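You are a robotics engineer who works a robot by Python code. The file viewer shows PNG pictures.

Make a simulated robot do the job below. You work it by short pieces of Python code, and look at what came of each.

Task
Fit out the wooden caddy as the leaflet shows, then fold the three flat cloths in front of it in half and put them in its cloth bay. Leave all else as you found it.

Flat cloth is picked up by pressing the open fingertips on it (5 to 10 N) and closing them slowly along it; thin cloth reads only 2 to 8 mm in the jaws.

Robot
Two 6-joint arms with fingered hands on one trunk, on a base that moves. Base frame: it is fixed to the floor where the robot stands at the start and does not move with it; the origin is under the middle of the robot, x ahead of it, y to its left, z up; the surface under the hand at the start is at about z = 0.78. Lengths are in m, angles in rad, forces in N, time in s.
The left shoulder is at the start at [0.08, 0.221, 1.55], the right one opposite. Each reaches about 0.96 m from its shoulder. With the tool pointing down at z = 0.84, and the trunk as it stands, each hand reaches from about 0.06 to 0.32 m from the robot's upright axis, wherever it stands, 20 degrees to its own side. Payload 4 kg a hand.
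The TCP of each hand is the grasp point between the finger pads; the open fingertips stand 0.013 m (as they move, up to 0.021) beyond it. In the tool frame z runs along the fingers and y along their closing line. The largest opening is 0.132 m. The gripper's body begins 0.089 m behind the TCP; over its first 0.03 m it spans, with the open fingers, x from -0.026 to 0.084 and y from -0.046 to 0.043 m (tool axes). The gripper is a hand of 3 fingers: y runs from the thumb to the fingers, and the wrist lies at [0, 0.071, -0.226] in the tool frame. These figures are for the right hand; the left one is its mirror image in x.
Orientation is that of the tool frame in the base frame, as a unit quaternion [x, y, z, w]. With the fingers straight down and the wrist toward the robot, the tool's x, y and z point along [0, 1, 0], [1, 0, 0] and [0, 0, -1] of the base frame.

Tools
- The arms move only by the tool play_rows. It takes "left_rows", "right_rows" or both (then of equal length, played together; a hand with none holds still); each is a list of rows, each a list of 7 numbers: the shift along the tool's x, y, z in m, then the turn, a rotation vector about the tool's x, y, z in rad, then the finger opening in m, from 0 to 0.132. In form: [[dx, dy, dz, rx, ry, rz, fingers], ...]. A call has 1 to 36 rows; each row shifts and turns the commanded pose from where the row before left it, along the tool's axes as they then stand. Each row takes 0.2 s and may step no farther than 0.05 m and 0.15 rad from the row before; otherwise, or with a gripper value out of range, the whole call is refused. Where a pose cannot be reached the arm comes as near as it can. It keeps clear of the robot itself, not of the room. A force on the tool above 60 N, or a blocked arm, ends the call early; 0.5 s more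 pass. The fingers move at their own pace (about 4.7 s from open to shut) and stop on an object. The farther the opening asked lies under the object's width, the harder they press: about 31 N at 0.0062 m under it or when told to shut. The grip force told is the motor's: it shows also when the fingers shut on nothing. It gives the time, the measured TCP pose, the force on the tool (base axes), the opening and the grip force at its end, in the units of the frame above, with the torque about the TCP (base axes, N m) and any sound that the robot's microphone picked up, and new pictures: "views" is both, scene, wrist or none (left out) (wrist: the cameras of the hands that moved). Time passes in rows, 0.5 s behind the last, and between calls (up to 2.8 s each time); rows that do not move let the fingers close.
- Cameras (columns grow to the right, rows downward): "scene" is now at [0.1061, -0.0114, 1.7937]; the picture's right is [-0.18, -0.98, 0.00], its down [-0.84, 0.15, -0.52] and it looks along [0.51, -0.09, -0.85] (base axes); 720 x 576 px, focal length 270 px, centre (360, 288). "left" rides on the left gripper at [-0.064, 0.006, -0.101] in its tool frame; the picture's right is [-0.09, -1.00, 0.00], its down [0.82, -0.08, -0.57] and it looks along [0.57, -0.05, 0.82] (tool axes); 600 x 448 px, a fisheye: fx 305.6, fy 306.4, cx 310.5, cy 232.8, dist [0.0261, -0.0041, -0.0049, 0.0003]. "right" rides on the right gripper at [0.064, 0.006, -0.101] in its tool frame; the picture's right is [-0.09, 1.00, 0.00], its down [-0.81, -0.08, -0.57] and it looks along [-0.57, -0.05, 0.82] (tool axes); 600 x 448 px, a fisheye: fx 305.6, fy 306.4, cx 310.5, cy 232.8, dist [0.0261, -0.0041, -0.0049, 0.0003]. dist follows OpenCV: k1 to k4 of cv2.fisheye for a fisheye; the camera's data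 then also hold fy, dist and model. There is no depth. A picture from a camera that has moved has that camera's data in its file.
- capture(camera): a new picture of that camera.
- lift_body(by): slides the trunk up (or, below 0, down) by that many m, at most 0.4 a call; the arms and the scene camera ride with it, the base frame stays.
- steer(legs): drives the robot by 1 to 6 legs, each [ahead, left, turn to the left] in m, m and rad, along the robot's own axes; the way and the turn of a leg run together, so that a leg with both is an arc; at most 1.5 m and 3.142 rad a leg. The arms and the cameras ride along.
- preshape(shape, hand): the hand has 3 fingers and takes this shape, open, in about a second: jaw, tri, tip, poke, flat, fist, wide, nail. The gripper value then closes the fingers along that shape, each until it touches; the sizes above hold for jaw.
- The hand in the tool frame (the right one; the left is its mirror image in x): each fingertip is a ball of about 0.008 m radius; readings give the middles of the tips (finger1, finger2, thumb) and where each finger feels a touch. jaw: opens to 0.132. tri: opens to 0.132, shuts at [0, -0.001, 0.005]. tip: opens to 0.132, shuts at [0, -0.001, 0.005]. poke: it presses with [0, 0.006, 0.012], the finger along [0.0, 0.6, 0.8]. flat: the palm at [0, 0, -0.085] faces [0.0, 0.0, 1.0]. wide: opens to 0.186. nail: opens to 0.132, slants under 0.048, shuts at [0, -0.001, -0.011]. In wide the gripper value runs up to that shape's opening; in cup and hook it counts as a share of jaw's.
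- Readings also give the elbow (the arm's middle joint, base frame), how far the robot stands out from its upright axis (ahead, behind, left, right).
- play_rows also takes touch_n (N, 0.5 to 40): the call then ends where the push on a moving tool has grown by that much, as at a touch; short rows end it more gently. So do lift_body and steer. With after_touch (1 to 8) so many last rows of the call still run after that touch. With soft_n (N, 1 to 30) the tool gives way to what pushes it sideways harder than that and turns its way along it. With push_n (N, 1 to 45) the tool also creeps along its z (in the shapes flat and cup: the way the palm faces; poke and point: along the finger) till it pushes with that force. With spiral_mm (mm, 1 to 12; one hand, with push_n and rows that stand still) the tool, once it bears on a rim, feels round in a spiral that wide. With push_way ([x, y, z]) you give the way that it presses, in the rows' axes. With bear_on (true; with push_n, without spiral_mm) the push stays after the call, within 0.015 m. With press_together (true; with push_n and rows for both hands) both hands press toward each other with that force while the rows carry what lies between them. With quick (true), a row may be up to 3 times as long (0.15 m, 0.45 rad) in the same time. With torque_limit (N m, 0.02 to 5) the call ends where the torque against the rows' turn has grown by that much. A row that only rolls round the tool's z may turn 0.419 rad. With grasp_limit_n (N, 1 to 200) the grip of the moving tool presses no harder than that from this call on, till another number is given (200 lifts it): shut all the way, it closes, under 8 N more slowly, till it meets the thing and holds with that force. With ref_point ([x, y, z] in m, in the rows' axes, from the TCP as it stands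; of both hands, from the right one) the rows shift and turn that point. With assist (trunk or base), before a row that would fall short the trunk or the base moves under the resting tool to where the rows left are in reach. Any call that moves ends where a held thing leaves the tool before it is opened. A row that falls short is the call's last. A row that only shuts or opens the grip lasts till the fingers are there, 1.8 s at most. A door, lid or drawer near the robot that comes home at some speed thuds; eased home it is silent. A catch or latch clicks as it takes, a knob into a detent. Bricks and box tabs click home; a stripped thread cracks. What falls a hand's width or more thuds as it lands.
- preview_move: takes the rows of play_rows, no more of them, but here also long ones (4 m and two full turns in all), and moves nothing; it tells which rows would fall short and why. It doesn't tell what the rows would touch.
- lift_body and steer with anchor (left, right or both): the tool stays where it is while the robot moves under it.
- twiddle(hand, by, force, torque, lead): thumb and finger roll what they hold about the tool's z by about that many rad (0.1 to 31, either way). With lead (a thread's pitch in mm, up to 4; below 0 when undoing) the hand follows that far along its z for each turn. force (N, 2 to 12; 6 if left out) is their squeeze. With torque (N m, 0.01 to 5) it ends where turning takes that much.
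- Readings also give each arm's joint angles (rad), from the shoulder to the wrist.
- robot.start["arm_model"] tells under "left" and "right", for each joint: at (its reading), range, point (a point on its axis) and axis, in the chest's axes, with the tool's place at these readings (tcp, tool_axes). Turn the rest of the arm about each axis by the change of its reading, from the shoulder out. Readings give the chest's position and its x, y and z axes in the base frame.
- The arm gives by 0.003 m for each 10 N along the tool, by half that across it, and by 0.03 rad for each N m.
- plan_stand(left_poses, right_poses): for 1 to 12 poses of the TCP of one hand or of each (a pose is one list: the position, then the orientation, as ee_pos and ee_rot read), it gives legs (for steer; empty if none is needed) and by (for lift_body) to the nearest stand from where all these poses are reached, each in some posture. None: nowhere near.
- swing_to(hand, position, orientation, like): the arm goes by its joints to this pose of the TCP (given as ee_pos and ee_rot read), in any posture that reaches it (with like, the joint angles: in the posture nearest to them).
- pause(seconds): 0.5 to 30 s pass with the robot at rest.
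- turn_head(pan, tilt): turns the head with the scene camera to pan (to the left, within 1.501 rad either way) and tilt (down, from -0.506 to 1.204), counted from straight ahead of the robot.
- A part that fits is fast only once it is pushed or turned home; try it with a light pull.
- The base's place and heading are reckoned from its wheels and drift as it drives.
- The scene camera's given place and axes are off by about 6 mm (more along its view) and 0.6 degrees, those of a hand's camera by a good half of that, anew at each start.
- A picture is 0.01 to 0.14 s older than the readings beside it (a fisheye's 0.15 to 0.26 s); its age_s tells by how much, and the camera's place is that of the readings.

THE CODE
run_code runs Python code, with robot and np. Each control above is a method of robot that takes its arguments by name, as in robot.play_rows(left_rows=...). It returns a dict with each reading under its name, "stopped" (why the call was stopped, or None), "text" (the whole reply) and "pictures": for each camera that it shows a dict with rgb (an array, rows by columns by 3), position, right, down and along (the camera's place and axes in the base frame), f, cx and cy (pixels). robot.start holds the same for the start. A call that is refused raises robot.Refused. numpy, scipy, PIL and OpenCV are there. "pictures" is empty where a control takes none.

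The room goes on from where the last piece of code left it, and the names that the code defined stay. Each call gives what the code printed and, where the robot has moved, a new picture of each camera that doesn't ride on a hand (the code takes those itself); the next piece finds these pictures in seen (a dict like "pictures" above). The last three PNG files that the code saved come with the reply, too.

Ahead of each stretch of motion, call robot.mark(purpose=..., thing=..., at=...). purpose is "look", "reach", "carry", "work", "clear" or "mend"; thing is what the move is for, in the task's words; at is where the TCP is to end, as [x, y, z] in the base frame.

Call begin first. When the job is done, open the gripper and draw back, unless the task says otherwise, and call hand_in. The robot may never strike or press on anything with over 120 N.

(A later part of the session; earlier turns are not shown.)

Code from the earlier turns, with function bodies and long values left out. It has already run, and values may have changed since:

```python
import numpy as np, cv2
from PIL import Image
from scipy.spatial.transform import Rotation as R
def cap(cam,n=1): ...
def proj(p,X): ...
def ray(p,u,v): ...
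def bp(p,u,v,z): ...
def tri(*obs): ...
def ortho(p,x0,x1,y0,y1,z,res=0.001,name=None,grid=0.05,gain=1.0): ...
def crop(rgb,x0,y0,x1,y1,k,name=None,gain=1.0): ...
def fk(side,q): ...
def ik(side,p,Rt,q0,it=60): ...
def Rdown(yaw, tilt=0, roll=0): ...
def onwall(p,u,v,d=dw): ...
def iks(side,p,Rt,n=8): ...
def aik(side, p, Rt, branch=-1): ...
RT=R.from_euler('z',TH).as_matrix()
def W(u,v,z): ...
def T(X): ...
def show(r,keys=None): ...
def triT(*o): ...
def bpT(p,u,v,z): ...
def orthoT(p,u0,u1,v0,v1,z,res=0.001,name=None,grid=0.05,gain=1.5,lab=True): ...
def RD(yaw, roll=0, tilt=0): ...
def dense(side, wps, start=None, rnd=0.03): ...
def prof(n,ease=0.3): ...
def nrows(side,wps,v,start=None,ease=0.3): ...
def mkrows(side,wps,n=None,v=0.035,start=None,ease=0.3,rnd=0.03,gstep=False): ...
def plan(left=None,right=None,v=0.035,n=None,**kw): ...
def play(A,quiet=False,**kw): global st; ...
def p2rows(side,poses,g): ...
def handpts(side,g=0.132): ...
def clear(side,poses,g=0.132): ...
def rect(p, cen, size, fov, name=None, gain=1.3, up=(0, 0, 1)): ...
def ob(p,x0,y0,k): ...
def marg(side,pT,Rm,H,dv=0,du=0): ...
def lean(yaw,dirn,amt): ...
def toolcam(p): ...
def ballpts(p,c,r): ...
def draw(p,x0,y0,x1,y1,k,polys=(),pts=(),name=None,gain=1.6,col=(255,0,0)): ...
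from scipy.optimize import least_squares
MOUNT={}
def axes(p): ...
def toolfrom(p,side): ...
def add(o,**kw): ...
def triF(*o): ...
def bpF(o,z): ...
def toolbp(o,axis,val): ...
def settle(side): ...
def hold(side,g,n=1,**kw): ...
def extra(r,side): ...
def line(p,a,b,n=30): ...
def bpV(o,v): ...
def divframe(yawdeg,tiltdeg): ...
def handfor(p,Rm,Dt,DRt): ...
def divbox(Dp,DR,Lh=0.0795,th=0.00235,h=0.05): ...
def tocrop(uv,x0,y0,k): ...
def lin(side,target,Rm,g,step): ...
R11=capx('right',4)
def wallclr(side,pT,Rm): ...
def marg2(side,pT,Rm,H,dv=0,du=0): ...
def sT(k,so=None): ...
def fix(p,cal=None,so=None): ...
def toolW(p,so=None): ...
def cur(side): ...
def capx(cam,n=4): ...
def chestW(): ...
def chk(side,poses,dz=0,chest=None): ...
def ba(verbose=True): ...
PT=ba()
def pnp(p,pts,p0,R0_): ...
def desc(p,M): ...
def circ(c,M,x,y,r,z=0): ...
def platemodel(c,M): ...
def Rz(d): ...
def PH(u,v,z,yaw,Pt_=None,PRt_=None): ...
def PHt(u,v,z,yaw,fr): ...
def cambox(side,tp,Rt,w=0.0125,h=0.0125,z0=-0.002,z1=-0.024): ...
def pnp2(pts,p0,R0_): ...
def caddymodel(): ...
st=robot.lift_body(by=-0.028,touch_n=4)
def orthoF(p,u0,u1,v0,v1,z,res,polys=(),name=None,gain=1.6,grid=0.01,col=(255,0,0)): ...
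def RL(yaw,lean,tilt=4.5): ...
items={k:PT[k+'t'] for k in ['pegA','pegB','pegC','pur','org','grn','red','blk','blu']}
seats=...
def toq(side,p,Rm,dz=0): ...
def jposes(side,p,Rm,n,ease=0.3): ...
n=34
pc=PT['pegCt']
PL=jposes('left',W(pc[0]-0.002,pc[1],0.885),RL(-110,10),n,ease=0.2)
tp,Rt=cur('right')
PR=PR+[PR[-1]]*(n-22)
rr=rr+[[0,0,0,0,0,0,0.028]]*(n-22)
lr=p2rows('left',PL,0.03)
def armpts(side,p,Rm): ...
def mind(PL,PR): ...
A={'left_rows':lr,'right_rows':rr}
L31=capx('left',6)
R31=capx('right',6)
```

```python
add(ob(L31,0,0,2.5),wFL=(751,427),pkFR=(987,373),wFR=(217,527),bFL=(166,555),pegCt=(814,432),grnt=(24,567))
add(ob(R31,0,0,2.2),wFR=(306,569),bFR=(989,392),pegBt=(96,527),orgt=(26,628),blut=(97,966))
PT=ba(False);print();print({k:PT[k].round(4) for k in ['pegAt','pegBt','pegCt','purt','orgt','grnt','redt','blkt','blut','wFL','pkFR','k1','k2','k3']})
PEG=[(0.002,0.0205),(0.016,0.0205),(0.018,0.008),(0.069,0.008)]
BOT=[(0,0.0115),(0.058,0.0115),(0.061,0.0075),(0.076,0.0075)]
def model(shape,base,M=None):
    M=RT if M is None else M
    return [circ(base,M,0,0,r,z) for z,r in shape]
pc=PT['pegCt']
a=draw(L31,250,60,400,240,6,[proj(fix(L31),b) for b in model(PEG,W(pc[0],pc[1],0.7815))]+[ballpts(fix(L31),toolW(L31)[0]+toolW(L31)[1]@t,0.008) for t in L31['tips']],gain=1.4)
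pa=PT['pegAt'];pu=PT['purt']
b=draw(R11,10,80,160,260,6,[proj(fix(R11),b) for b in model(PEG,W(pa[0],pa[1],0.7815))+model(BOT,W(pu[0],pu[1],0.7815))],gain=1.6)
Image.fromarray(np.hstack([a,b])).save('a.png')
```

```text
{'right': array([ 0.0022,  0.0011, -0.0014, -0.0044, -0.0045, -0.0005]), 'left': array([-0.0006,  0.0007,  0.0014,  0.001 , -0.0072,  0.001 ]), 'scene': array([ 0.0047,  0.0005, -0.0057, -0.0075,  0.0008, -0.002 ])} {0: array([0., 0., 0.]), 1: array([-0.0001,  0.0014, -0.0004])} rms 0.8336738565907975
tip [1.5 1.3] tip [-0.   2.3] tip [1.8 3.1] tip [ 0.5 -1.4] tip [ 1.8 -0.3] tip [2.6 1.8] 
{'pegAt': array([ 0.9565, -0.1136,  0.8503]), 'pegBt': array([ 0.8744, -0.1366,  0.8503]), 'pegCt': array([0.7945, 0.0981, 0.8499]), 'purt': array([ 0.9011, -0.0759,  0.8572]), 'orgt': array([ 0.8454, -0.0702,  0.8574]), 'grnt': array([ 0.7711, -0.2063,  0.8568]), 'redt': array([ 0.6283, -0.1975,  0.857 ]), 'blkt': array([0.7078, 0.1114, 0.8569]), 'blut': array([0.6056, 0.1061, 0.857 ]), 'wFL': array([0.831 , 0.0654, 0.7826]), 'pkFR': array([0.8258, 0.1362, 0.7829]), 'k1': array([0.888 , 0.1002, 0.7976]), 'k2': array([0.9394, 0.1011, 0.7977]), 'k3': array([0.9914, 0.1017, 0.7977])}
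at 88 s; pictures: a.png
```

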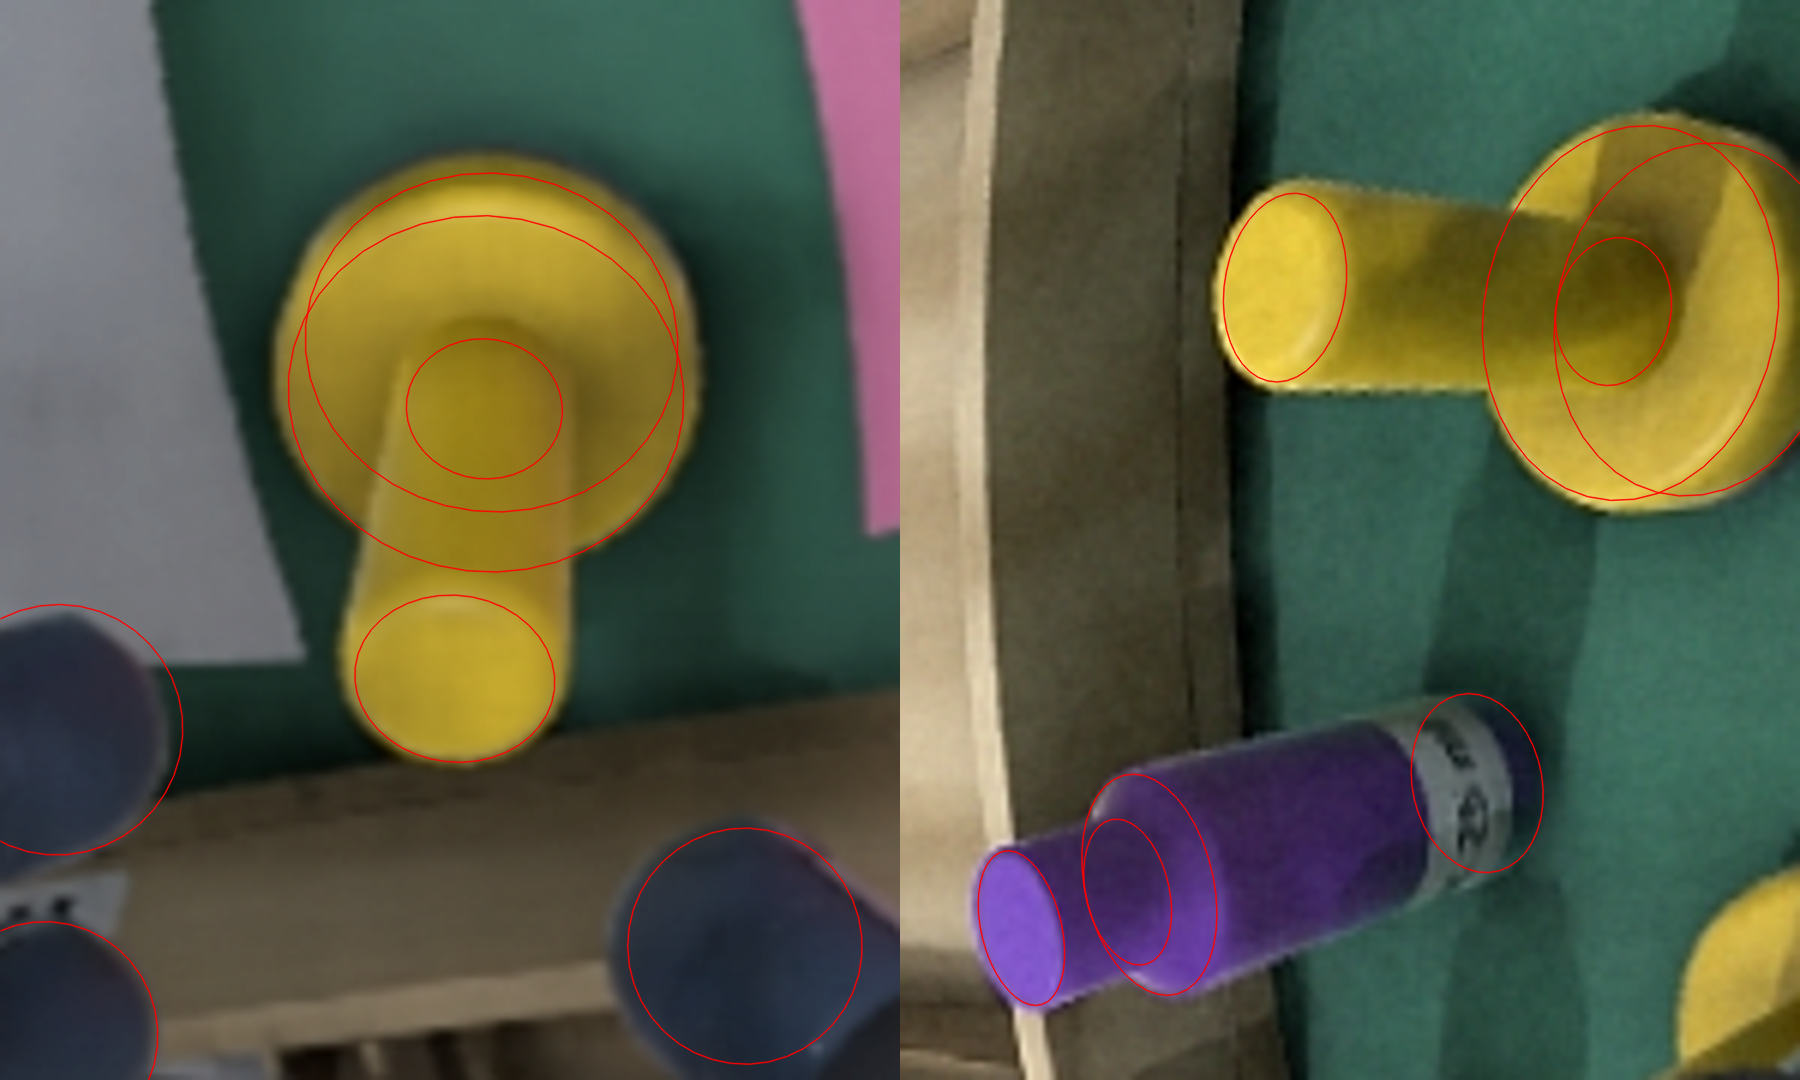

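```python
PEG=[(0.001,0.022),(0.012,0.022),(0.013,0.009),(0.0675,0.009)]
BOT=[(0,0.0118),(0.056,0.0118),(0.060,0.008),(0.0758,0.008)]
TZ=0.7815
Rg=RL(-110,10)
g=W(pc[0],pc[1],0.839)-Rg@np.array([0,0.0028,0.0045]);print(T(g))
A,PP=plan(left=[(g+[0,0,0.02],Rg,0.03),(g,Rg,0.03)],v=0.014,rnd=0.008)
play(A,quiet=True);print(T(cur('left')[0]))
L32=capx('left',2)
hold('left',0.0,1,grasp_limit_n=6);extra(st,'left')
L33=capx('left',3)
Image.fromarray(np.hstack([crop(L32['rgb'],220,60,420,280,4,gain=1.4),crop(L33['rgb'],220,60,420,280,4,gain=1.4)])).save('a.png')
```

```text
[0.79488087 0.10130691 0.84319829]
left rows 4 min margin 0.3 at 0 end 0.39 [-0.14  0.13  0.    1.8  -0.57 -1.62 -1.84]
[0.79511448 0.10108509 0.84329577]
stopped: None t 90.5
left T [0.7949 0.0995 0.8427] F [-0.3, -1.2, 0.3] Tq [0.2, -0.03, 0.04] w 0.0068 gf 4.2 q [-0.14, 0.126, 0.0, 1.817, -0.571, -1.627, -1.84]
right T [ 0.8577 -0.3531  0.9215] F [-0.7, 0.6, 0.6] Tq [-0.09, -0.08, -0.05] w 0.0264 gf 0.1 q [0.168, 0.291, 0.0, 1.813, 0.646, -1.778, 1.649]
base [0.2518, -0.0764, 0.094] chest [0.2569, -0.0798, 1.3494]
left_mean force [-0.24, -1.19, 0.13]
left_touch [[-0.0086, 0.0113, 0.0059], [0.0056, 0.0078, 0.0039], [-0.0022, -0.0053, 0.0052]]
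right_mean force [-0.54, 0.65, 0.49]
left joints allow a turn about the tool's z of [1.047, -0.524]
['left_mean force: [-0.24, -1.19, 0.13]', 'left_touch: [[-0.0086, 0.0113, 0.0059], [0.0056, 0.0078, 0.0039], [-0.0022, -0.0053, 0.0052]]', "left joints allow a turn about the tool's z of: [1.047, -0.524]"] [[-0.0119, 0.015, 0.0064], [0.0124, 0.011, 0.0051], [-0.0007, -0.0116, 0.0041]]
at 91 s; pictures: scene, a.png
```

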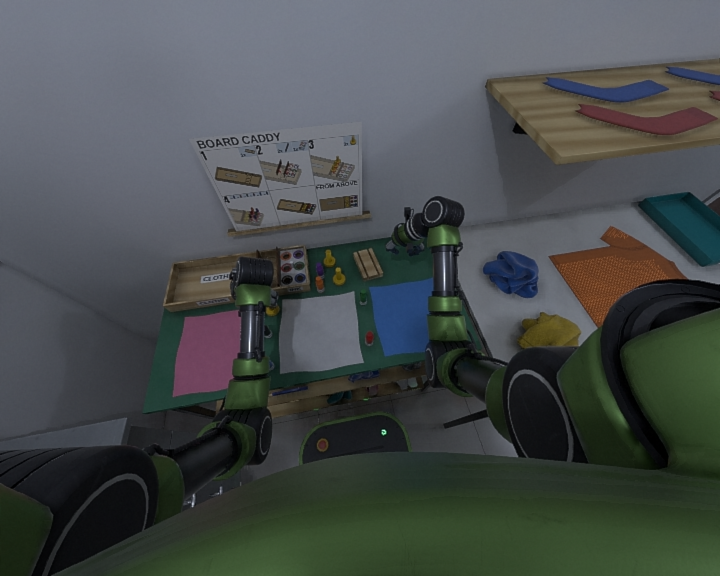

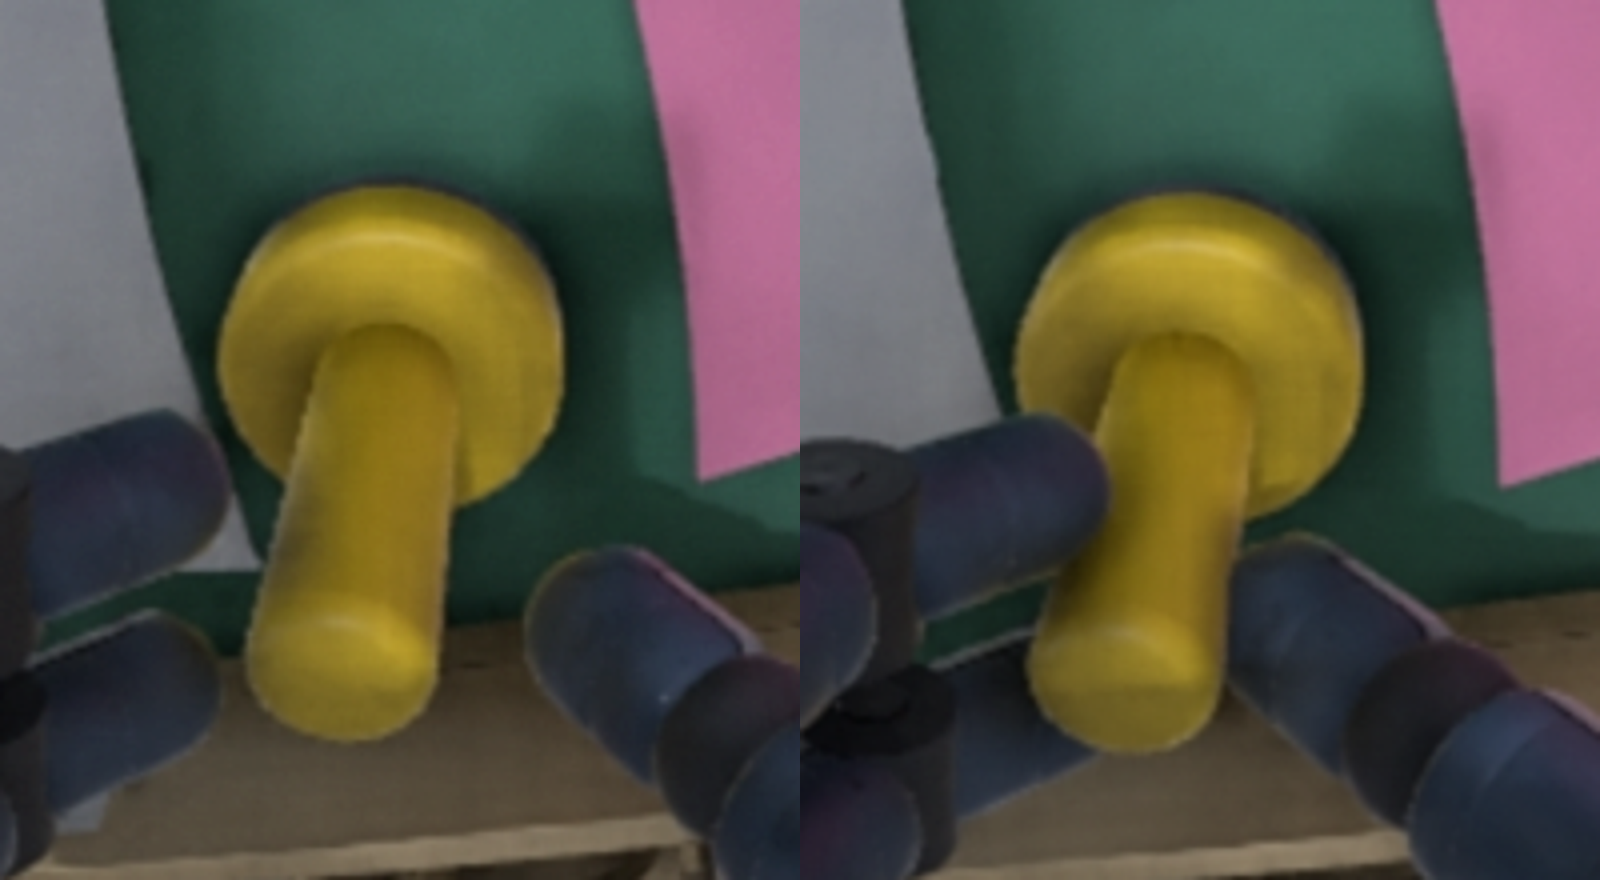

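```python
def wallclr(side,pT,Rm):
    sx=1 if side=='right' else -1
    pts=[((0.07*sx,0.007,-0.11),0.018),((0,0.018,-0.115),0.028),((0,-0.018,-0.115),0.028),((0,0.071,-0.226),0.065),((0,0.035,-0.18),0.042)]
    for x in (0.012,-0.012):
        pts+=[((x,y,z),r) for y,z,r in [(0.018,0.005,0.008),(0.033,-0.016,0.0105),(0.04,-0.032,0.0105),(0.046,-0.047,0.012),(0.041,-0.06,0.0115),(0.037,-0.073,0.0115),(0.033,-0.087,0.013)]]
    pts+=[((0,-y,z),r) for y,z,r in [(0.018,0.005,0.008),(0.031,-0.018,0.0105),(0.051,-0.047,0.012),(0.043,-0.065,0.012),(0.035,-0.085,0.013)]]
    m=9
    for q,r in pts:
        X=np.array(pT)+T(Rm@np.array(q)); d=1.042-X[0]
        if -0.30<X[1]<0.22:
            dz=max(0.926-X[2],X[2]-0.94,0);du=max(1.014-X[0],0); d=min(d,np.hypot(du,dz))
            if X[2]>0.93: d=min(d,1.022+(X[2]-0.93)*0.06-X[0])
        m=min(m,d-r)
    return round(float(m),4)
tp,Rt=cur('left');Ob=Rt.T@(W(pc[0]+0.0007,pc[1]-0.0005,TZ)-tp);OR=Rt.T@RT;print(Ob)
def OH(u,v,z,yaw,lean=10,tilt=4.5):
    M=RL(yaw,lean,tilt);return W(u,v,z)-M@Ob,M
for yaw in (-90,-95,-100):
    print(yaw,[wallclr('left',T(OH(0.991,0.101,z,yaw)[0]),OH(0.991,0.101,z,yaw)[1]) for z in (0.793,0.805,0.82,0.835,0.85)])
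wp=[(tp+[0,0,0.05],Rt,0),OH(0.83,0.10,0.852,-105)+(0,),OH(0.95,0.101,0.85,-91)+(0,),OH(0.985,0.101,0.815,-90)+(0,)]
A,PP=plan(left=wp,v=0.025,rnd=0.025)
print([wallclr('left',T(p),M) for p,M in PP['left']]);print(np.array([T(p+M@Ob) for p,M in PP['left']]).round(3))
```

```text
[-0.00910052 -0.00168387  0.06127761]
-90 [0.0128, 0.0103, 0.009, 0.0074, 0.0051]
-95 [0.0155, 0.0135, 0.0122, 0.0096, 0.0076]
-100 [0.0169, 0.0149, 0.0108, 0.0107, 0.0102]
left rows 14 min margin 0.22 at 5 end 0.4 [-0.11  0.74  0.    0.96 -0.64 -1.6  -1.44]
[0.1991, 0.1975, 0.196, 0.1884, 0.1724, 0.1533, 0.1291, 0.1048, 0.0807, 0.0574, 0.0374, 0.027, 0.0196, 0.015]
[[0.795 0.098 0.788]
 [0.795 0.098 0.8  ]
 [0.796 0.098 0.817]
 [0.804 0.098 0.835]
 [0.824 0.099 0.847]
 [0.846 0.1   0.852]
 [0.87  0.1   0.851]
 [0.893 0.101 0.851]
 [0.917 0.101 0.851]
 [0.94  0.101 0.849]
 [0.959 0.101 0.839]
 [0.972 0.101 0.828]
 [0.981 0.101 0.819]
 [0.985 0.101 0.815]]
at 91 s; pictures: none, as the robot has not moved
```

```python
wp=[(tp+[0,0,0.05],Rt,0),OH(0.83,0.10,0.852,-106)+(0,),OH(0.95,0.101,0.85,-98)+(0,),OH(0.984,0.101,0.815,-97)+(0,)]
A,PP=plan(left=wp,v=0.025,rnd=0.025)
robot.mark(purpose='carry',thing='first yellow peg',at=OH(0.991,0.101,0.793,-97)[0].tolist())
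play(A);extra(st,'left')
L34=capx('left',6);tp,Rt=cur('left');print(T(tp+Rt@Ob))
def pockets(d=(0,0)): return [circ(W(PT[k][0]+d[0],PT[k][1]+d[1],0.798),RT,0,0,0.0232) for k in ('k1','k2','k3')]
draw(L34,200,0,440,280,5,[proj(fix(L34),b) for b in model(PEG,tp+Rt@Ob,Rt@OR)+pockets()],name='a.png',gain=1.4)
crop(L34['rgb'],0,0,600,448,2.2,'b.png',gain=1.4)
```

```text
left rows 14 min margin 0.23 at 4 end 0.46 [-0.11  0.71  0.    1.01 -0.62 -1.55 -1.56]
stopped: None t 93.8
left T [0.9835 0.1024 0.8755] F [0.0, -1.1, -1.0] Tq [0.19, -0.02, 0.02] w 0.0081 gf 6.0 q [-0.11, 0.698, 0.0, 1.037, -0.616, -1.559, -1.571]
right T [ 0.8578 -0.3533  0.9213] F [-0.6, 0.7, 0.5] Tq [-0.1, -0.07, -0.05] w 0.0264 gf 0.0 q [0.168, 0.29, 0.0, 1.817, 0.648, -1.78, 1.651]
base [0.2518, -0.0764, 0.094] chest [0.2583, -0.0798, 1.3494]
left_touch [[-0.0083, 0.01, 0.0052], [0.0055, 0.0078, 0.0048], [-0.0009, -0.0053, 0.0047]]
left joints allow a turn about the tool's z of [1.222, -1.047]
['left_touch: [[-0.0083, 0.01, 0.0052], [0.0055, 0.0078, 0.0048], [-0.0009, -0.0053, 0.0047]]', "left joints allow a turn about the tool's z of: [1.222, -1.047]"] [[-0.0118, 0.0149, 0.0052], [0.012, 0.0105, 0.0055], [-0.0007, -0.0116, 0.0041]]
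[0.98443208 0.10056487 0.8142891 ]
at 94 s; pictures: scene, a.png, b.png
```

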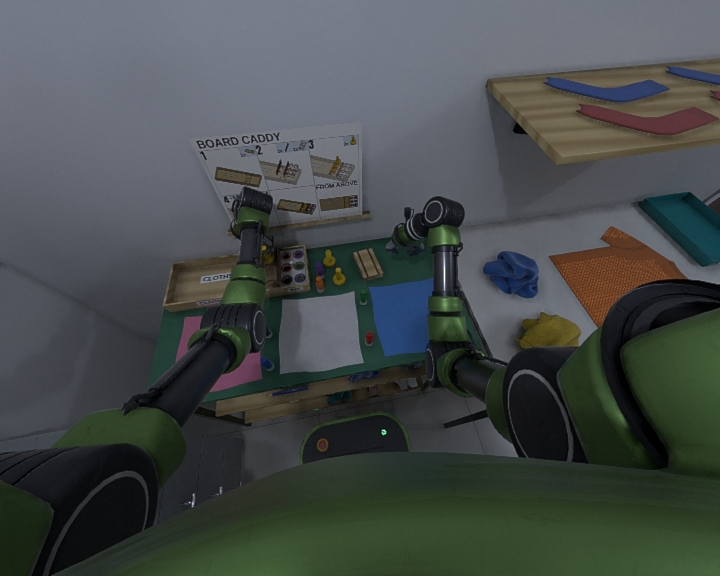

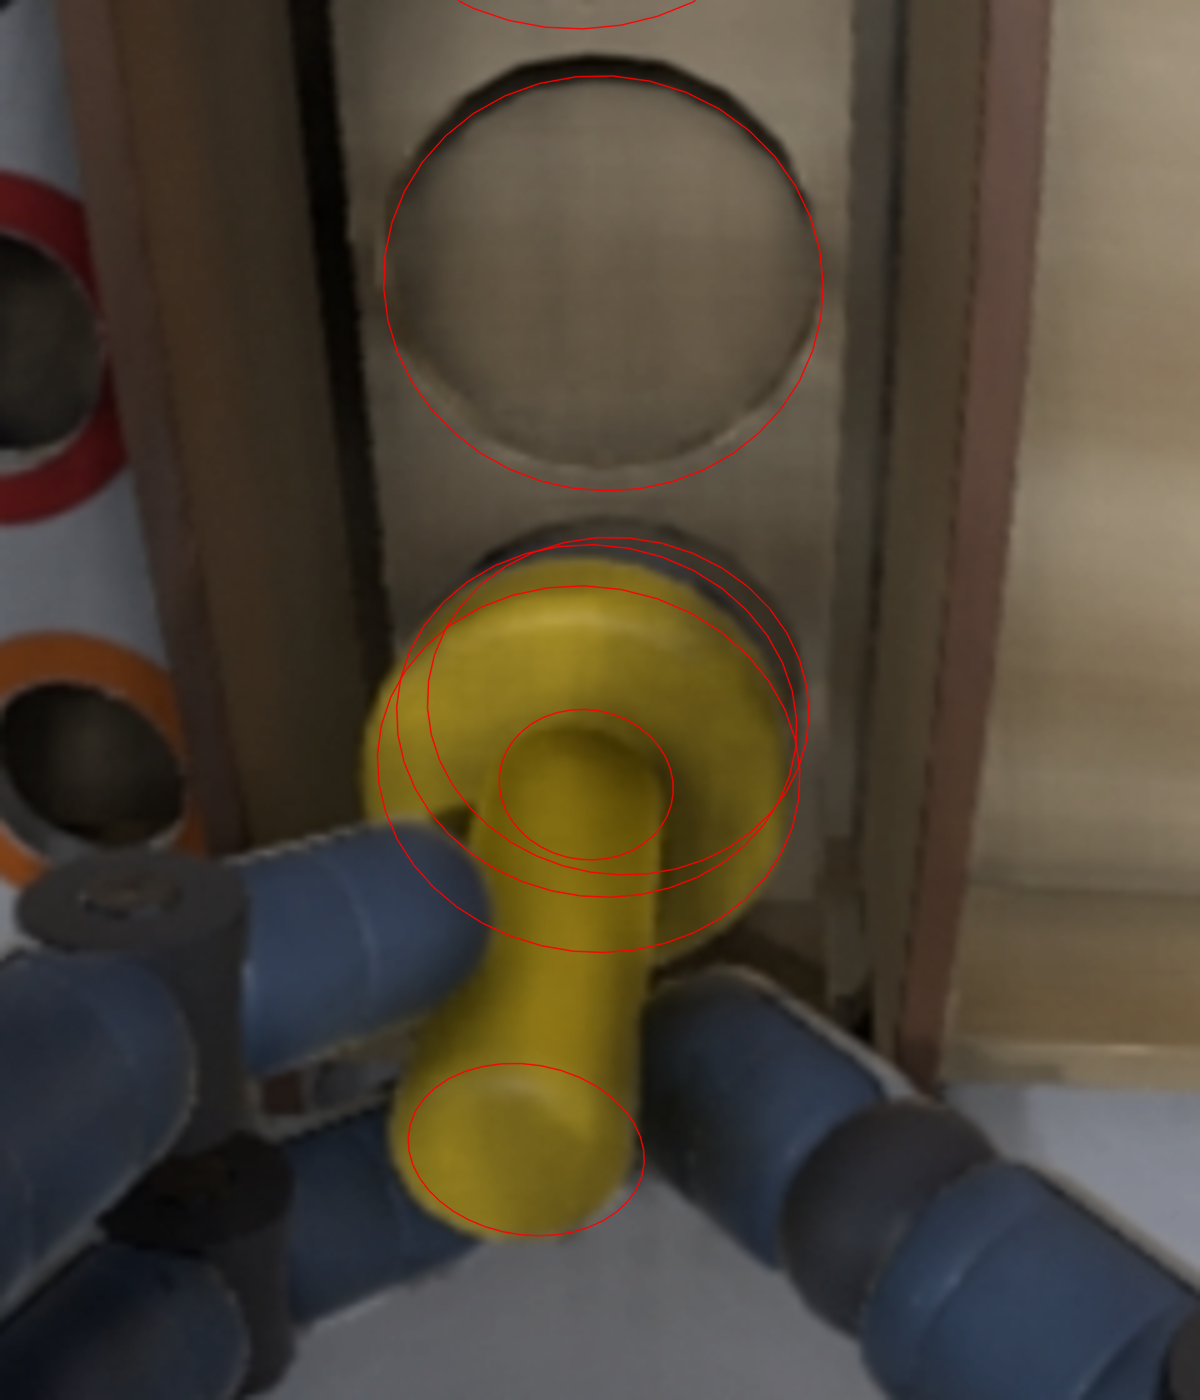

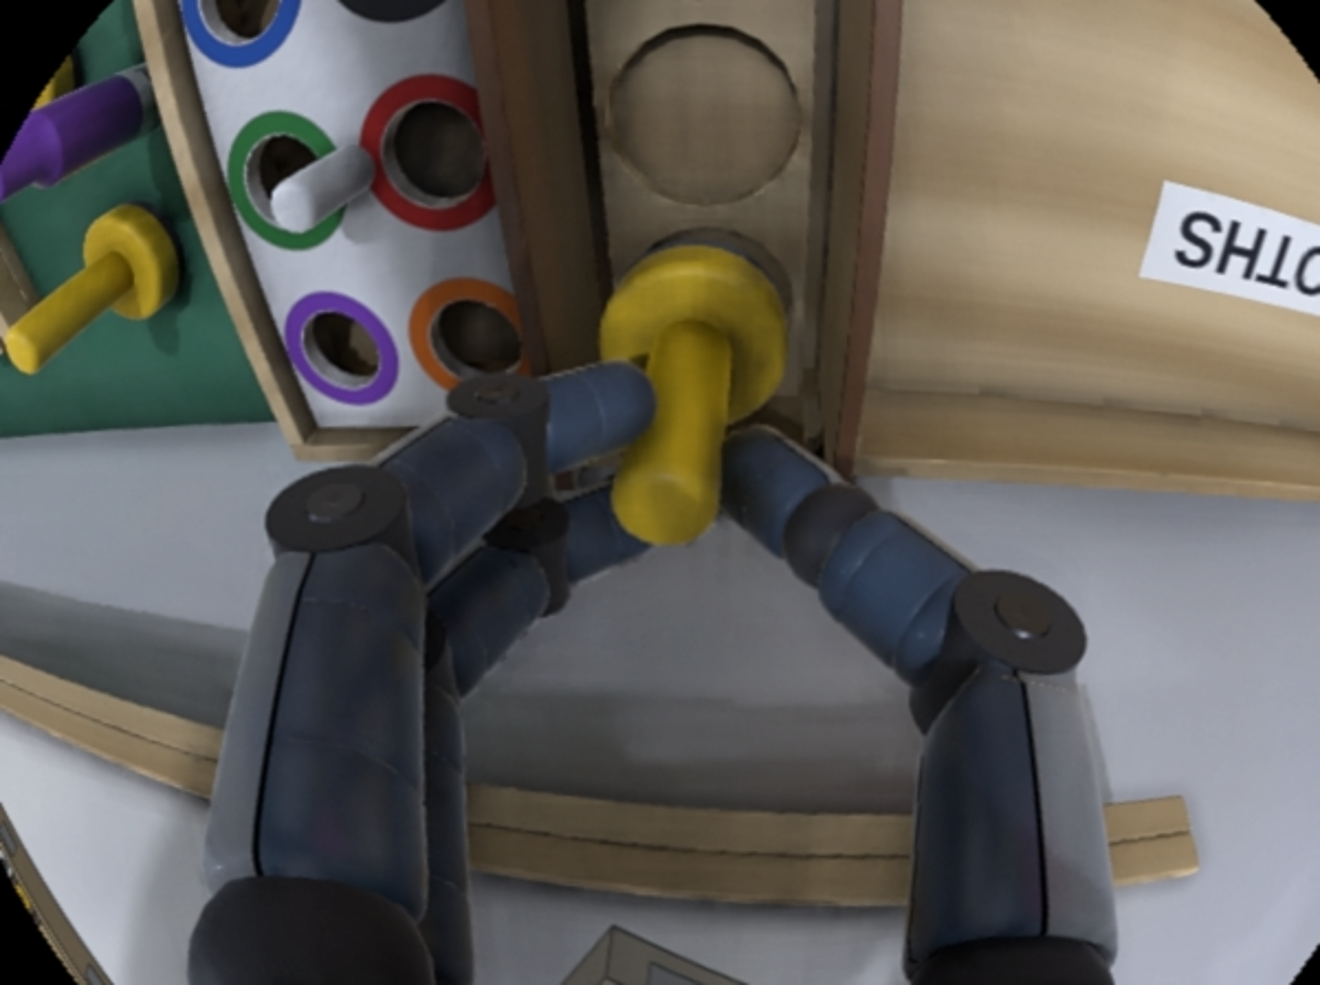

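```python
def hulls(q,parts,base,M):
    return [cv2.convexHull(proj(q,np.vstack([circ(base,M,0,0,r,z) for z,r in part])).astype(np.float32)) for part in parts]
def sdist(H,pts): return np.array([max(cv2.pointPolygonTest(h,(float(x),float(y)),True) for h in H) for x,y in pts])
def contour_pts(p,score,thr,H0,band=7,up=3):
    s=cv2.resize(cv2.GaussianBlur(score.astype(np.float32),(0,0),0.6),None,fx=up,fy=up,interpolation=cv2.INTER_CUBIC)
    cs,_=cv2.findContours((s>thr).astype(np.uint8),cv2.RETR_LIST,cv2.CHAIN_APPROX_NONE)
    pts=(np.vstack([c[:,0] for c in cs if len(c)>60]).astype(float)[::4]+0.5)/up-0.5
    return pts[np.abs(sdist(H0,pts))<band]
def fingermask(p,g=0.0035):
    tp,Rt=toolW(p);q=fix(p);m=np.zeros(p['rgb'].shape[:2],np.uint8)
    for i,t in enumerate(p['tips']):
        d=np.array([0,0.019,-0.017]) if i<2 else np.array([0,-0.015,-0.02])
        P_=np.vstack([ballpts(q,tp+Rt@(t+d*k),0.008+g*(0.5+k*0.5)) for k in (0,1,2)]);cv2.fillConvexPoly(m,cv2.convexHull(P_.astype(np.int32)),i+1)
    return m
PEGP=[[(0.003,0.022),(0.0105,0.022),(0.013,0.0195)],[(0.013,0.009),(0.0665,0.009),(0.0688,0.007)]]
def yscore(p):
    c=p['rgb'].astype(float);return ((c[...,0]+c[...,1])/2-c[...,2])/(c.max(-1)+25)
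def fitobj(p,parts,score,thr,base,M,hgrip=0.058,fixtilt=False,hide=(1,),name=None,crop_=(200,0,440,280),k=4.5,zsig=0.0007,band=7):
    q=fix(p);pts=contour_pts(p,score,thr,hulls(q,parts,base,M),band)
    if 'tips' in p:
        fm=fingermask(p);lab=fm[np.clip(pts[:,1].round().astype(int),0,447),np.clip(pts[:,0].round().astype(int),0,599)]
        f1=fingermask(dict(p,tips=p['tips'][:1]))[np.clip(pts[:,1].round().astype(int),0,447),np.clip(pts[:,0].round().astype(int),0,599)]
        pts=pts[f1==0]
    def pose(x):
        M2=R.from_rotvec([x[3],x[4],0]).as_matrix()@M; return base+M[:,2]*hgrip+x[:3]-M2[:,2]*hgrip,M2
    def f(x):
        b,M2=pose(x);return np.r_[sdist(hulls(q,parts,b,M2),pts)/0.8*np.sqrt(60/len(pts)),x[2]/zsig,x[3:]/(0.001 if fixtilt else 0.1)]
    s=least_squares(f,np.zeros(5),diff_step=None,x_scale=[1e-3,1e-3,1e-3,1e-2,1e-2],loss='soft_l1',jac=lambda x:np.stack([(f(x+d)-f(x-d))/(2*d.max()) for d in np.diag([2e-4,2e-4,2e-4,3e-3,3e-3])],1),max_nfev=30)
    b,M2=pose(s.x);H=hulls(q,parts,b,M2);res=sdist(H,pts)
    print('base',T(b).round(4),'axis lean deg',np.degrees(T(M2[:,2])[:2]).round(1),'n',len(pts),'res mean %.2f sd %.2f'%(res.mean(),res.std()))
    im=draw(p,*crop_,k,[np.vstack([h[:,0],h[:1,0]]) for h in H],gain=1.4)
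    for x,y in pts: cv2.circle(im,(int((x+0.5-crop_[0])*k),int((y+0.5-crop_[1])*k)),1,(0,255,255),-1)
    if name: Image.fromarray(im).save(name)
    return b,M2,im
b0,M0,i0=fitobj(L32,PEGP,yscore(L32),0.42,W(pc[0],pc[1],TZ),RT,crop_=(220,60,420,280))
tp,Rt=toolW(L34)
b1,M1,i1=fitobj(L34,PEGP,yscore(L34),0.42,tp+Rt@Ob,Rt@OR,crop_=(220,60,420,280))
Image.fromarray(np.hstack([i0,i1])).save('a.png')
o=ob(L34,200,0,5)
def fitcirc(obs,z):
    P_=np.array([bpF(x,z)[:2] for x in obs]);A_=np.c_[2*P_,np.ones(len(P_))];c=np.linalg.lstsq(A_,(P_**2).sum(1),rcond=None)[0];r=np.sqrt(c[2]+c[0]**2+c[1]**2);return c[:2].round(4),round(r,4),(np.linalg.norm(P_-c[:2],axis=1)-r).round(4)
print(fitcirc([o(*xy) for xy in [(595,53),(460,103),(383,260),(440,398),(600,470),(760,412),(823,255),(740,110)]],0.798))
print('k3 near rim',bpF(o(615,515),0.798))
```

```text
base [0.7957 0.0974 0.7779] axis lean deg [ 2.  -0.4] n 262 res mean 0.51 sd 1.81
base [0.9867 0.099  0.814 ] axis lean deg [-1.4  0. ] n 210 res mean 0.10 sd 0.86
(array([0.9372, 0.1012]), np.float64(0.023), array([ 0.0003,  0.    ,  0.    , -0.0001, -0.0001,  0.0001,  0.0002,
       -0.0005]))
k3 near rim [0.9655 0.102  0.798 ]
at 94 s; pictures: a.png
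```

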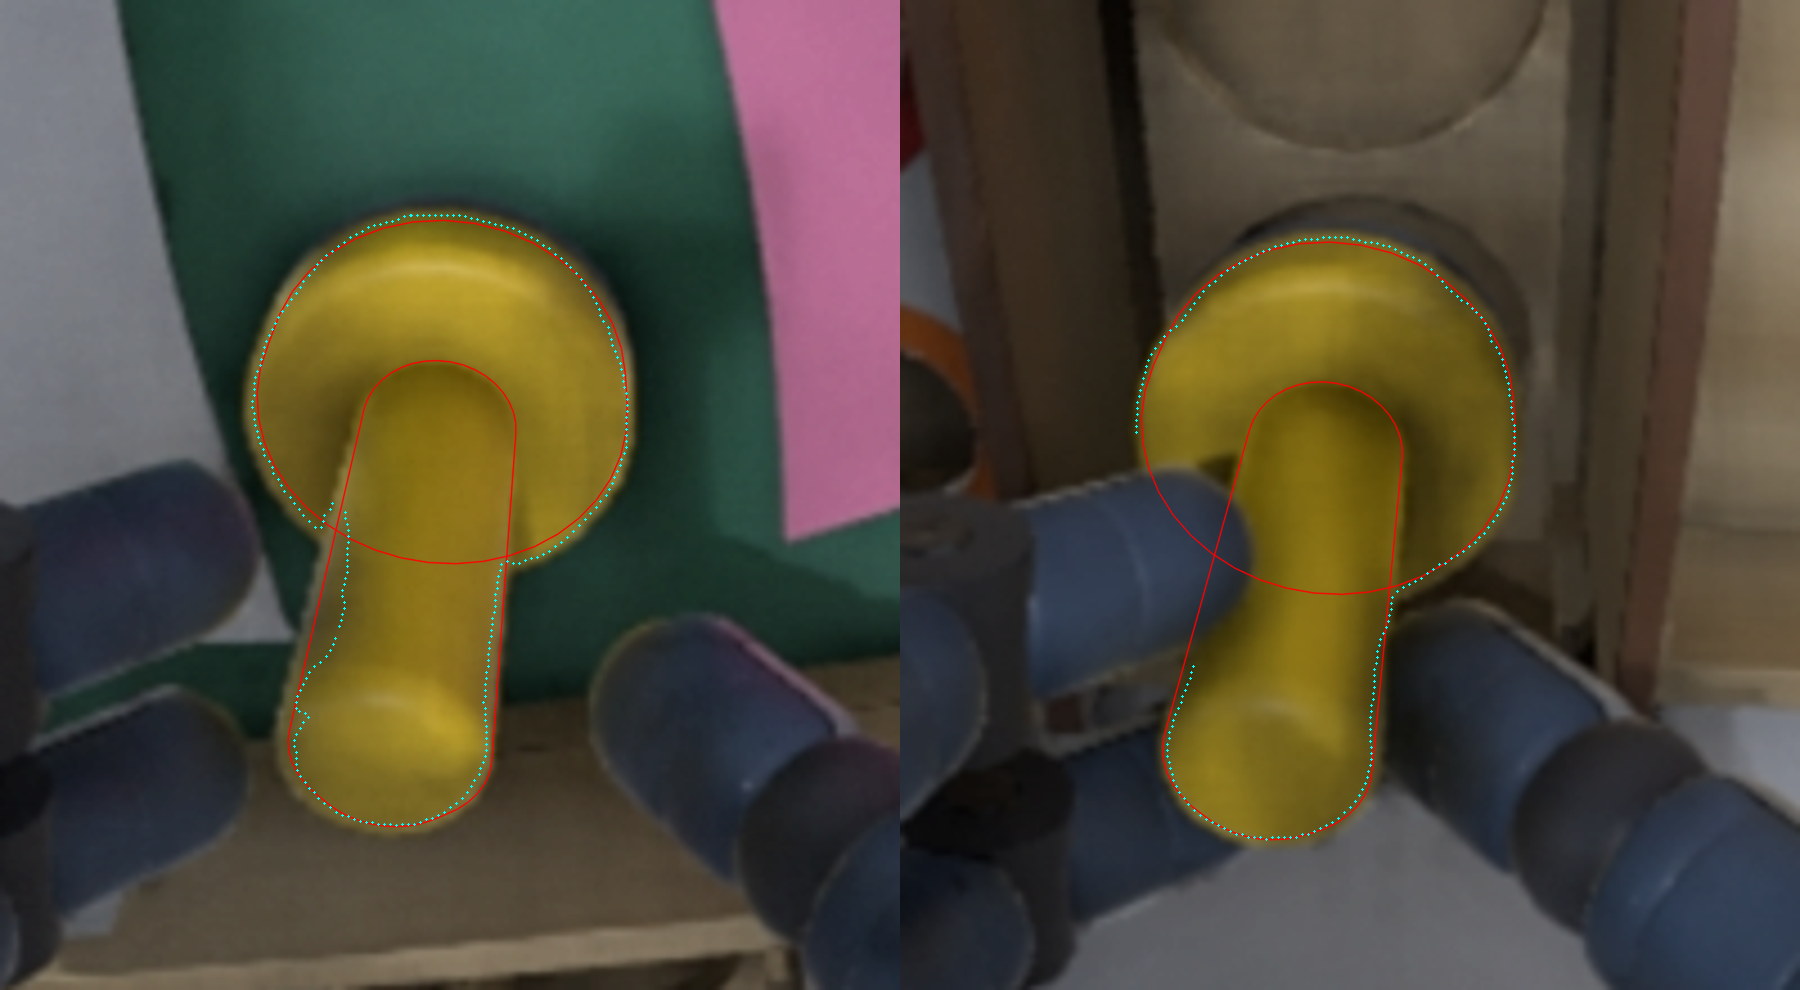

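```python
def place(side,cur_base,target_uv,zend,zmid,touch=3.5,lim=None,Q=None,step=0.0035):
    tp,Rt=cur(side);cb=T(cur_base);Q=np.eye(3) if Q is None else Q
    hR=Q@Rt;f=lambda z:W(target_uv[0],target_uv[1],z)+Q@(tp-cur_base)
    r1_=mkrows(side,[(f(zmid),hR,0)],n=3,start=(tp,Rt),ease=0.2)[0]
    n=int(np.ceil((zmid-zend)/step));r2_=mkrows(side,[(f(zend),hR,0)],n=n,ease=1e-6,start=(f(zmid),hR))[0]
    Ob_=Rt.T@(cur_base-tp)
    play({side+'_rows':r1_+r2_},touch_n=touch,quiet=True);tp,Rt=cur(side)
    print(st['stopped'],st[side+'_force'],st.get(side+'_touch'),'base now',T(tp+Rt@Ob_).round(4));return Ob_
Ob=place('left',b1,(0.9887,0.1017),0.791,0.806)
L35=capx('left',6);tp,Rt=cur('left')
b2,M2,i2=fitobj(L35,PEGP,yscore(L35),0.42,tp+Rt@Ob,M1,crop_=(220,40,420,260))
Image.fromarray(np.hstack([i2,draw(L35,220,40,420,260,4.5,[],gain=2.2)])).save('a.png')
```

```text
None [1.1, -0.5, 1.7] [[-0.0075, 0.01, 0.005], [0.0065, 0.0078, 0.0037], [-0.0009, -0.005, 0.0054]] base now [0.9895 0.1016 0.7929]
base [0.9908 0.1012 0.7906] axis lean deg [-0.3  0.1] n 206 res mean 0.21 sd 1.37
at 96 s; pictures: scene, a.png
```

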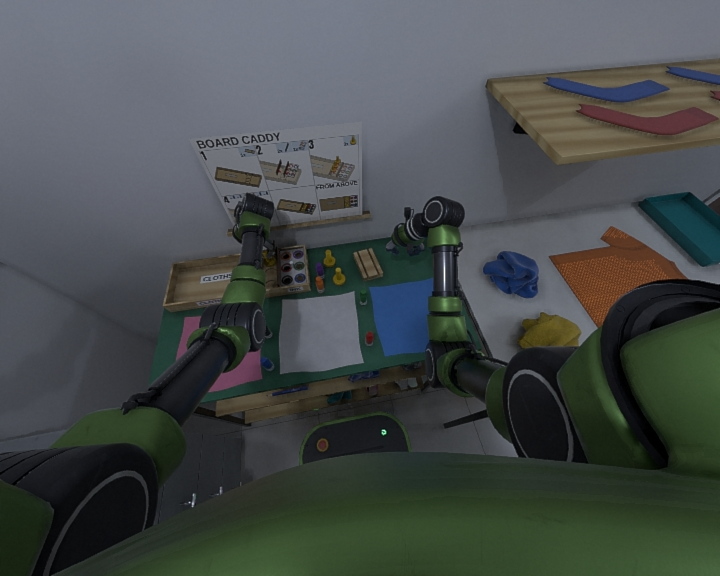

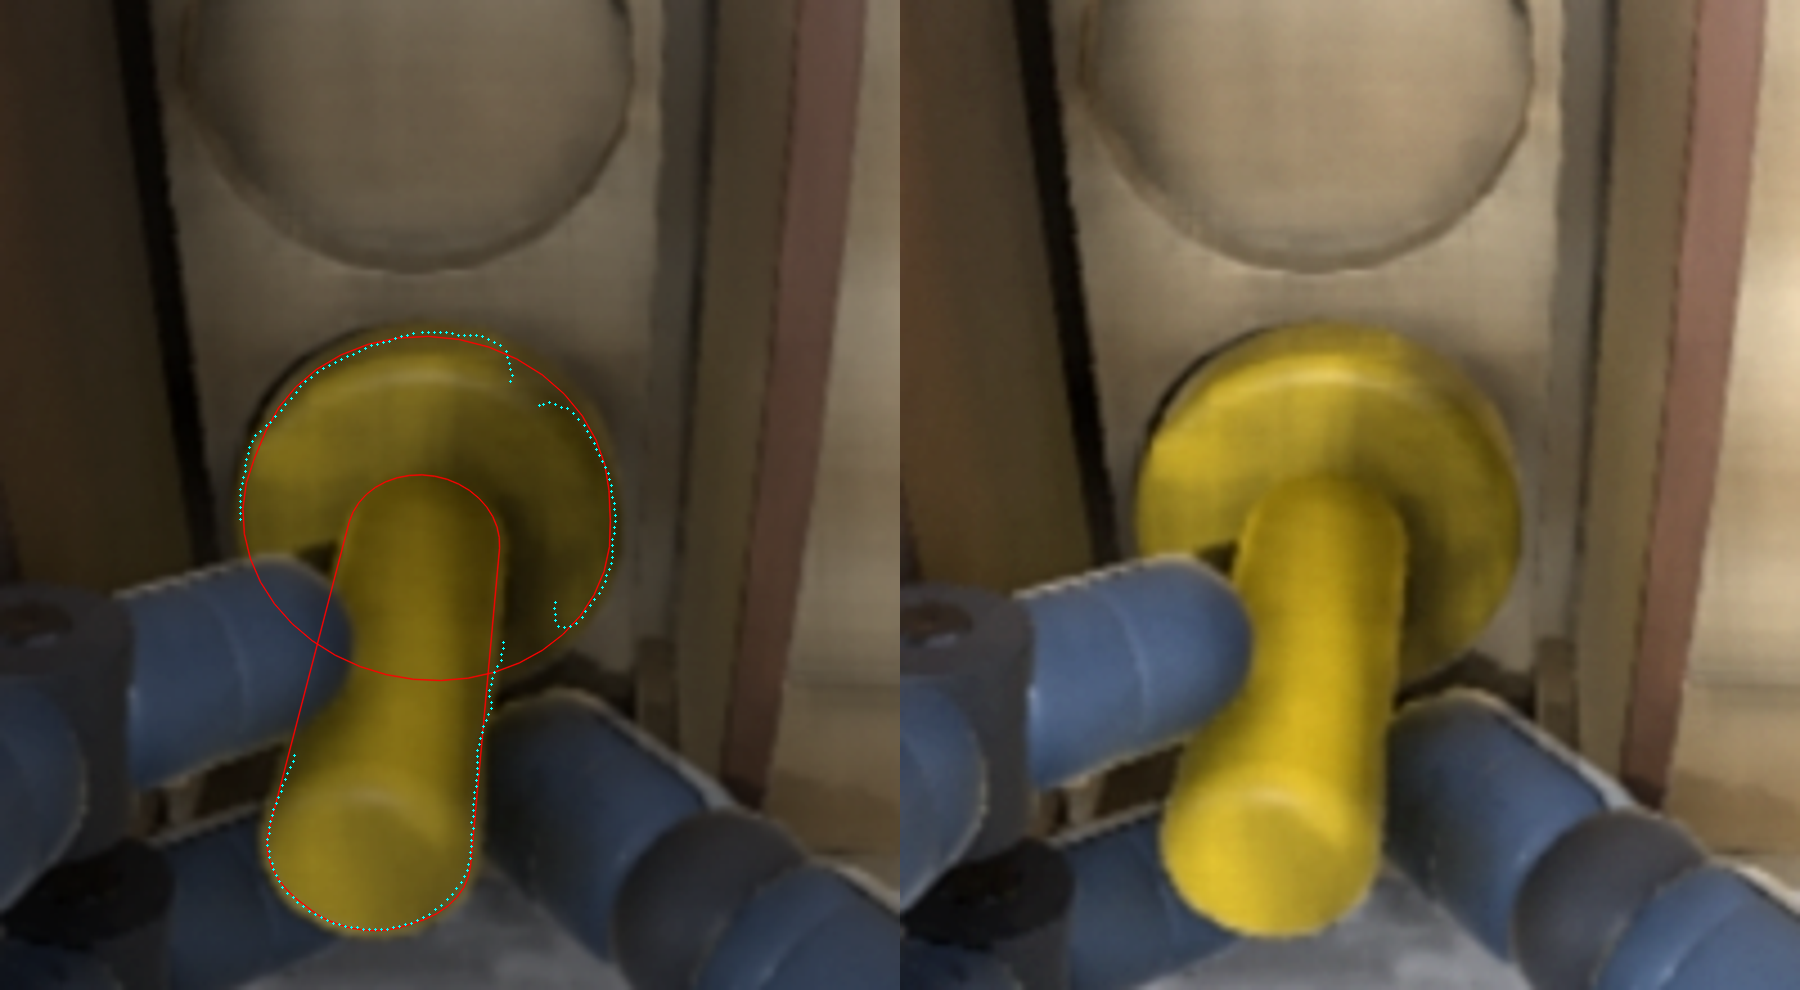

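```python
GOFF=np.array([0.0015,0.002,0.0045])
def release(side,thing,w=0.026):
    robot.mark(purpose='clear',thing=thing,at=(cur(side)[0]+[0,0,0.04]).tolist())
    play({side+'_rows':[[0,0,0,0,0,0,w]]},quiet=True)
def goto_pick(side,xy,zg,Rg,thing,via=(),w=0.028,hov=0.036,ztr=0.895,v=0.032,go=True,up=0.034):
    tp,Rt=cur(side);g=W(xy[0],xy[1],zg)-Rg@GOFF;t=T(tp);gt=T(g)
    wp=[(tp+W(-0.002,0,up),Rt,w)]+[(W(*p),M,w) for p,M in via]+[(W(gt[0],gt[1],ztr),Rg,w),(g+[0,0,hov],Rg,w)]
    A,PP=plan(**{side:wp},v=v,rnd=0.025)
    for r_ in A[side+'_rows']:r_[6]=w
    print('wall',min(wallclr(side,T(p),M) for p,M in PP[side]),clear(side,PP[side][3:],w))
    if go:
        robot.mark(purpose='reach',thing=thing,at=g.tolist());play(A,quiet=True);print(st['stopped'],T(cur(side)[0]).round(4))
    return g
release('left','first yellow peg')
pa=PT['pegAt'];Rg=RL(-113,10)
g=goto_pick('left',pa,0.839,Rg,'second yellow peg',via=[((0.975,0.07,0.897),RL(-99,10))],hov=0.034)
L36=capx('left',5)
b,M,im=fitobj(L36,PEGP,yscore(L36),0.33,W(pa[0],pa[1],TZ),RT,fixtilt=True,zsig=0.0002,crop_=(220,40,420,260))
Image.fromarray(np.hstack([im,crop(L36['rgb'],0,0,600,448,2.2,gain=1.4)[:985].repeat(1,0).tolist() and np.pad(crop(L36['rgb'],0,0,600,448,2.2,gain=1.4),((0,5),(0,0),(0,0)))])).save('a.png')
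```

```text
left rows 11 min margin 0.39 at 3 end 0.47 [-0.43  0.77  0.    0.91 -0.63 -1.54 -1.49]
wall 0.0201 zmin 0.860 umax 0.995
None [ 0.9561 -0.1089  0.8774]
base [ 0.9572 -0.1125  0.7826] axis lean deg [ 0. -0.] n 199 res mean -0.24 sd 0.39
at 101 s; pictures: scene
```

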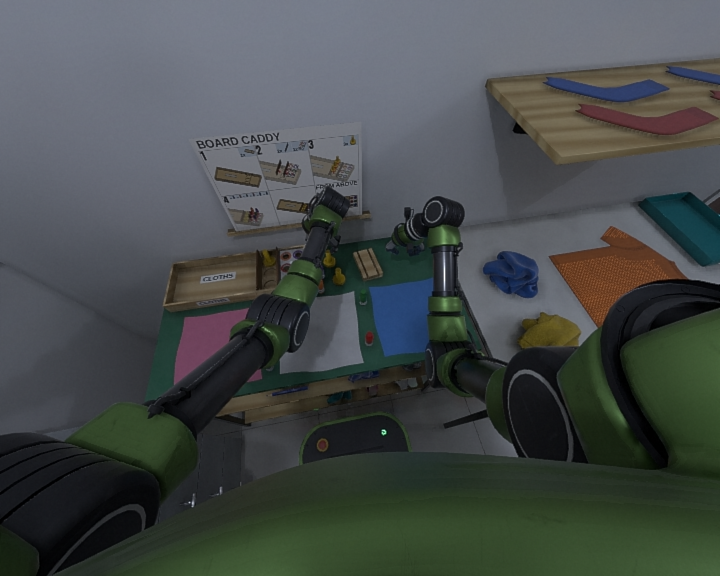

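```python
Image.fromarray(im).save('b.png')
def grab(side,base,zg,Rg,lim=6,w=0.028,n=3):
    bt=T(base);g=W(bt[0],bt[1],zg)-Rg@GOFF
    A,PP=plan(**{side:[(g,Rg,w)]},v=0.014);play(A,quiet=True)
    play({side+'_rows':[[0,0,0,0,0,0,0.0]]},grasp_limit_n=lim,quiet=True)
    print('grip',st[side+'_grip_width'],st[side+'_grasp_force'],st.get(side+'_touch'),st[side+'_fingertips'])
    tp,Rt=cur(side);ok=sum(x is not None for x in (st.get(side+'_touch') or []))>=2
    return Rt.T@(W(bt[0],bt[1],TZ)-tp),Rt.T@RT,ok
def carry(side,wps,thing,at,v=0.028,up=0.05):
    tp,Rt=cur(side)
    A,PP=plan(**{side:[(tp+[0,0,up],Rt,0)]+[w+(0,) for w in wps]},v=v,rnd=0.025)
    print('wall',min(wallclr(side,T(p),M) for p,M in PP[side]));print(np.array([T(p+M@Ob) for p,M in PP[side]]).round(3).tolist())
    robot.mark(purpose='carry',thing=thing,at=at.tolist());play(A,quiet=True);print(st['stopped'],st.get(side+'_touch'),st[side+'_fingertips'])
Ob,OR,ok=grab('left',b,0.839,Rg)
if ok:
    carry('left',[OH(0.95,-0.085,0.858,-112),OH(0.937,0.097,0.858,-104),OH(0.936,0.101,0.84,-104),OH(0.936,0.101,0.815,-104)],'second yellow peg',OH(0.937,0.101,0.793,-104)[0])
L37=capx('left',6);tp,Rt=cur('left')
b1,M1,i1=fitobj(L37,PEGP,yscore(L37),0.38,tp+Rt@Ob,Rt@OR,crop_=(220,0,420,260))
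draw(L37,200,0,440,280,5,[proj(fix(L37),b) for b in pockets((-0.0022,0))],name='a.png',gain=1.6)
Image.fromarray(i1).save('c.png')
```

```text
left rows 4 min margin 0.49 at 0 end 0.56 [-0.43  0.78  0.    0.79 -0.63 -1.45 -1.43]
grip 0.0088 4.3 [[-0.0071, 0.0069, 0.0065], [0.0066, 0.0081, 0.0031], [0.001, -0.008, 0.0056]] [[-0.0117, 0.0107, 0.0051], [0.0116, 0.0129, 0.0045], [-0.0007, -0.0143, 0.0036]]
left rows 15 min margin 0.32 at 8 end 0.43 [-0.11  0.53  0.    1.31 -0.59 -1.58 -1.73]
wall 0.032
[[0.957, -0.112, 0.788], [0.957, -0.112, 0.801], [0.957, -0.112, 0.82], [0.955, -0.103, 0.841], [0.95, -0.082, 0.855], [0.948, -0.057, 0.858], [0.946, -0.03, 0.858], [0.944, -0.003, 0.858], [0.942, 0.023, 0.858], [0.94, 0.05, 0.858], [0.938, 0.077, 0.858], [0.937, 0.098, 0.853], [0.936, 0.101, 0.835], [0.936, 0.101, 0.822], [0.936, 0.101, 0.815]]
None [[-0.0073, 0.0064, 0.006], [0.0073, 0.0081, 0.0041], [0.0006, -0.0061, 0.0049]] [[-0.0118, 0.0123, 0.0068], [0.012, 0.0116, 0.0053], [-0.0007, -0.0143, 0.0036]]
base [0.9379 0.0986 0.8171] axis lean deg [0.3 1.1] n 209 res mean -0.03 sd 1.57
at 108 s; pictures: scene, b.png, a.png, c.png
```

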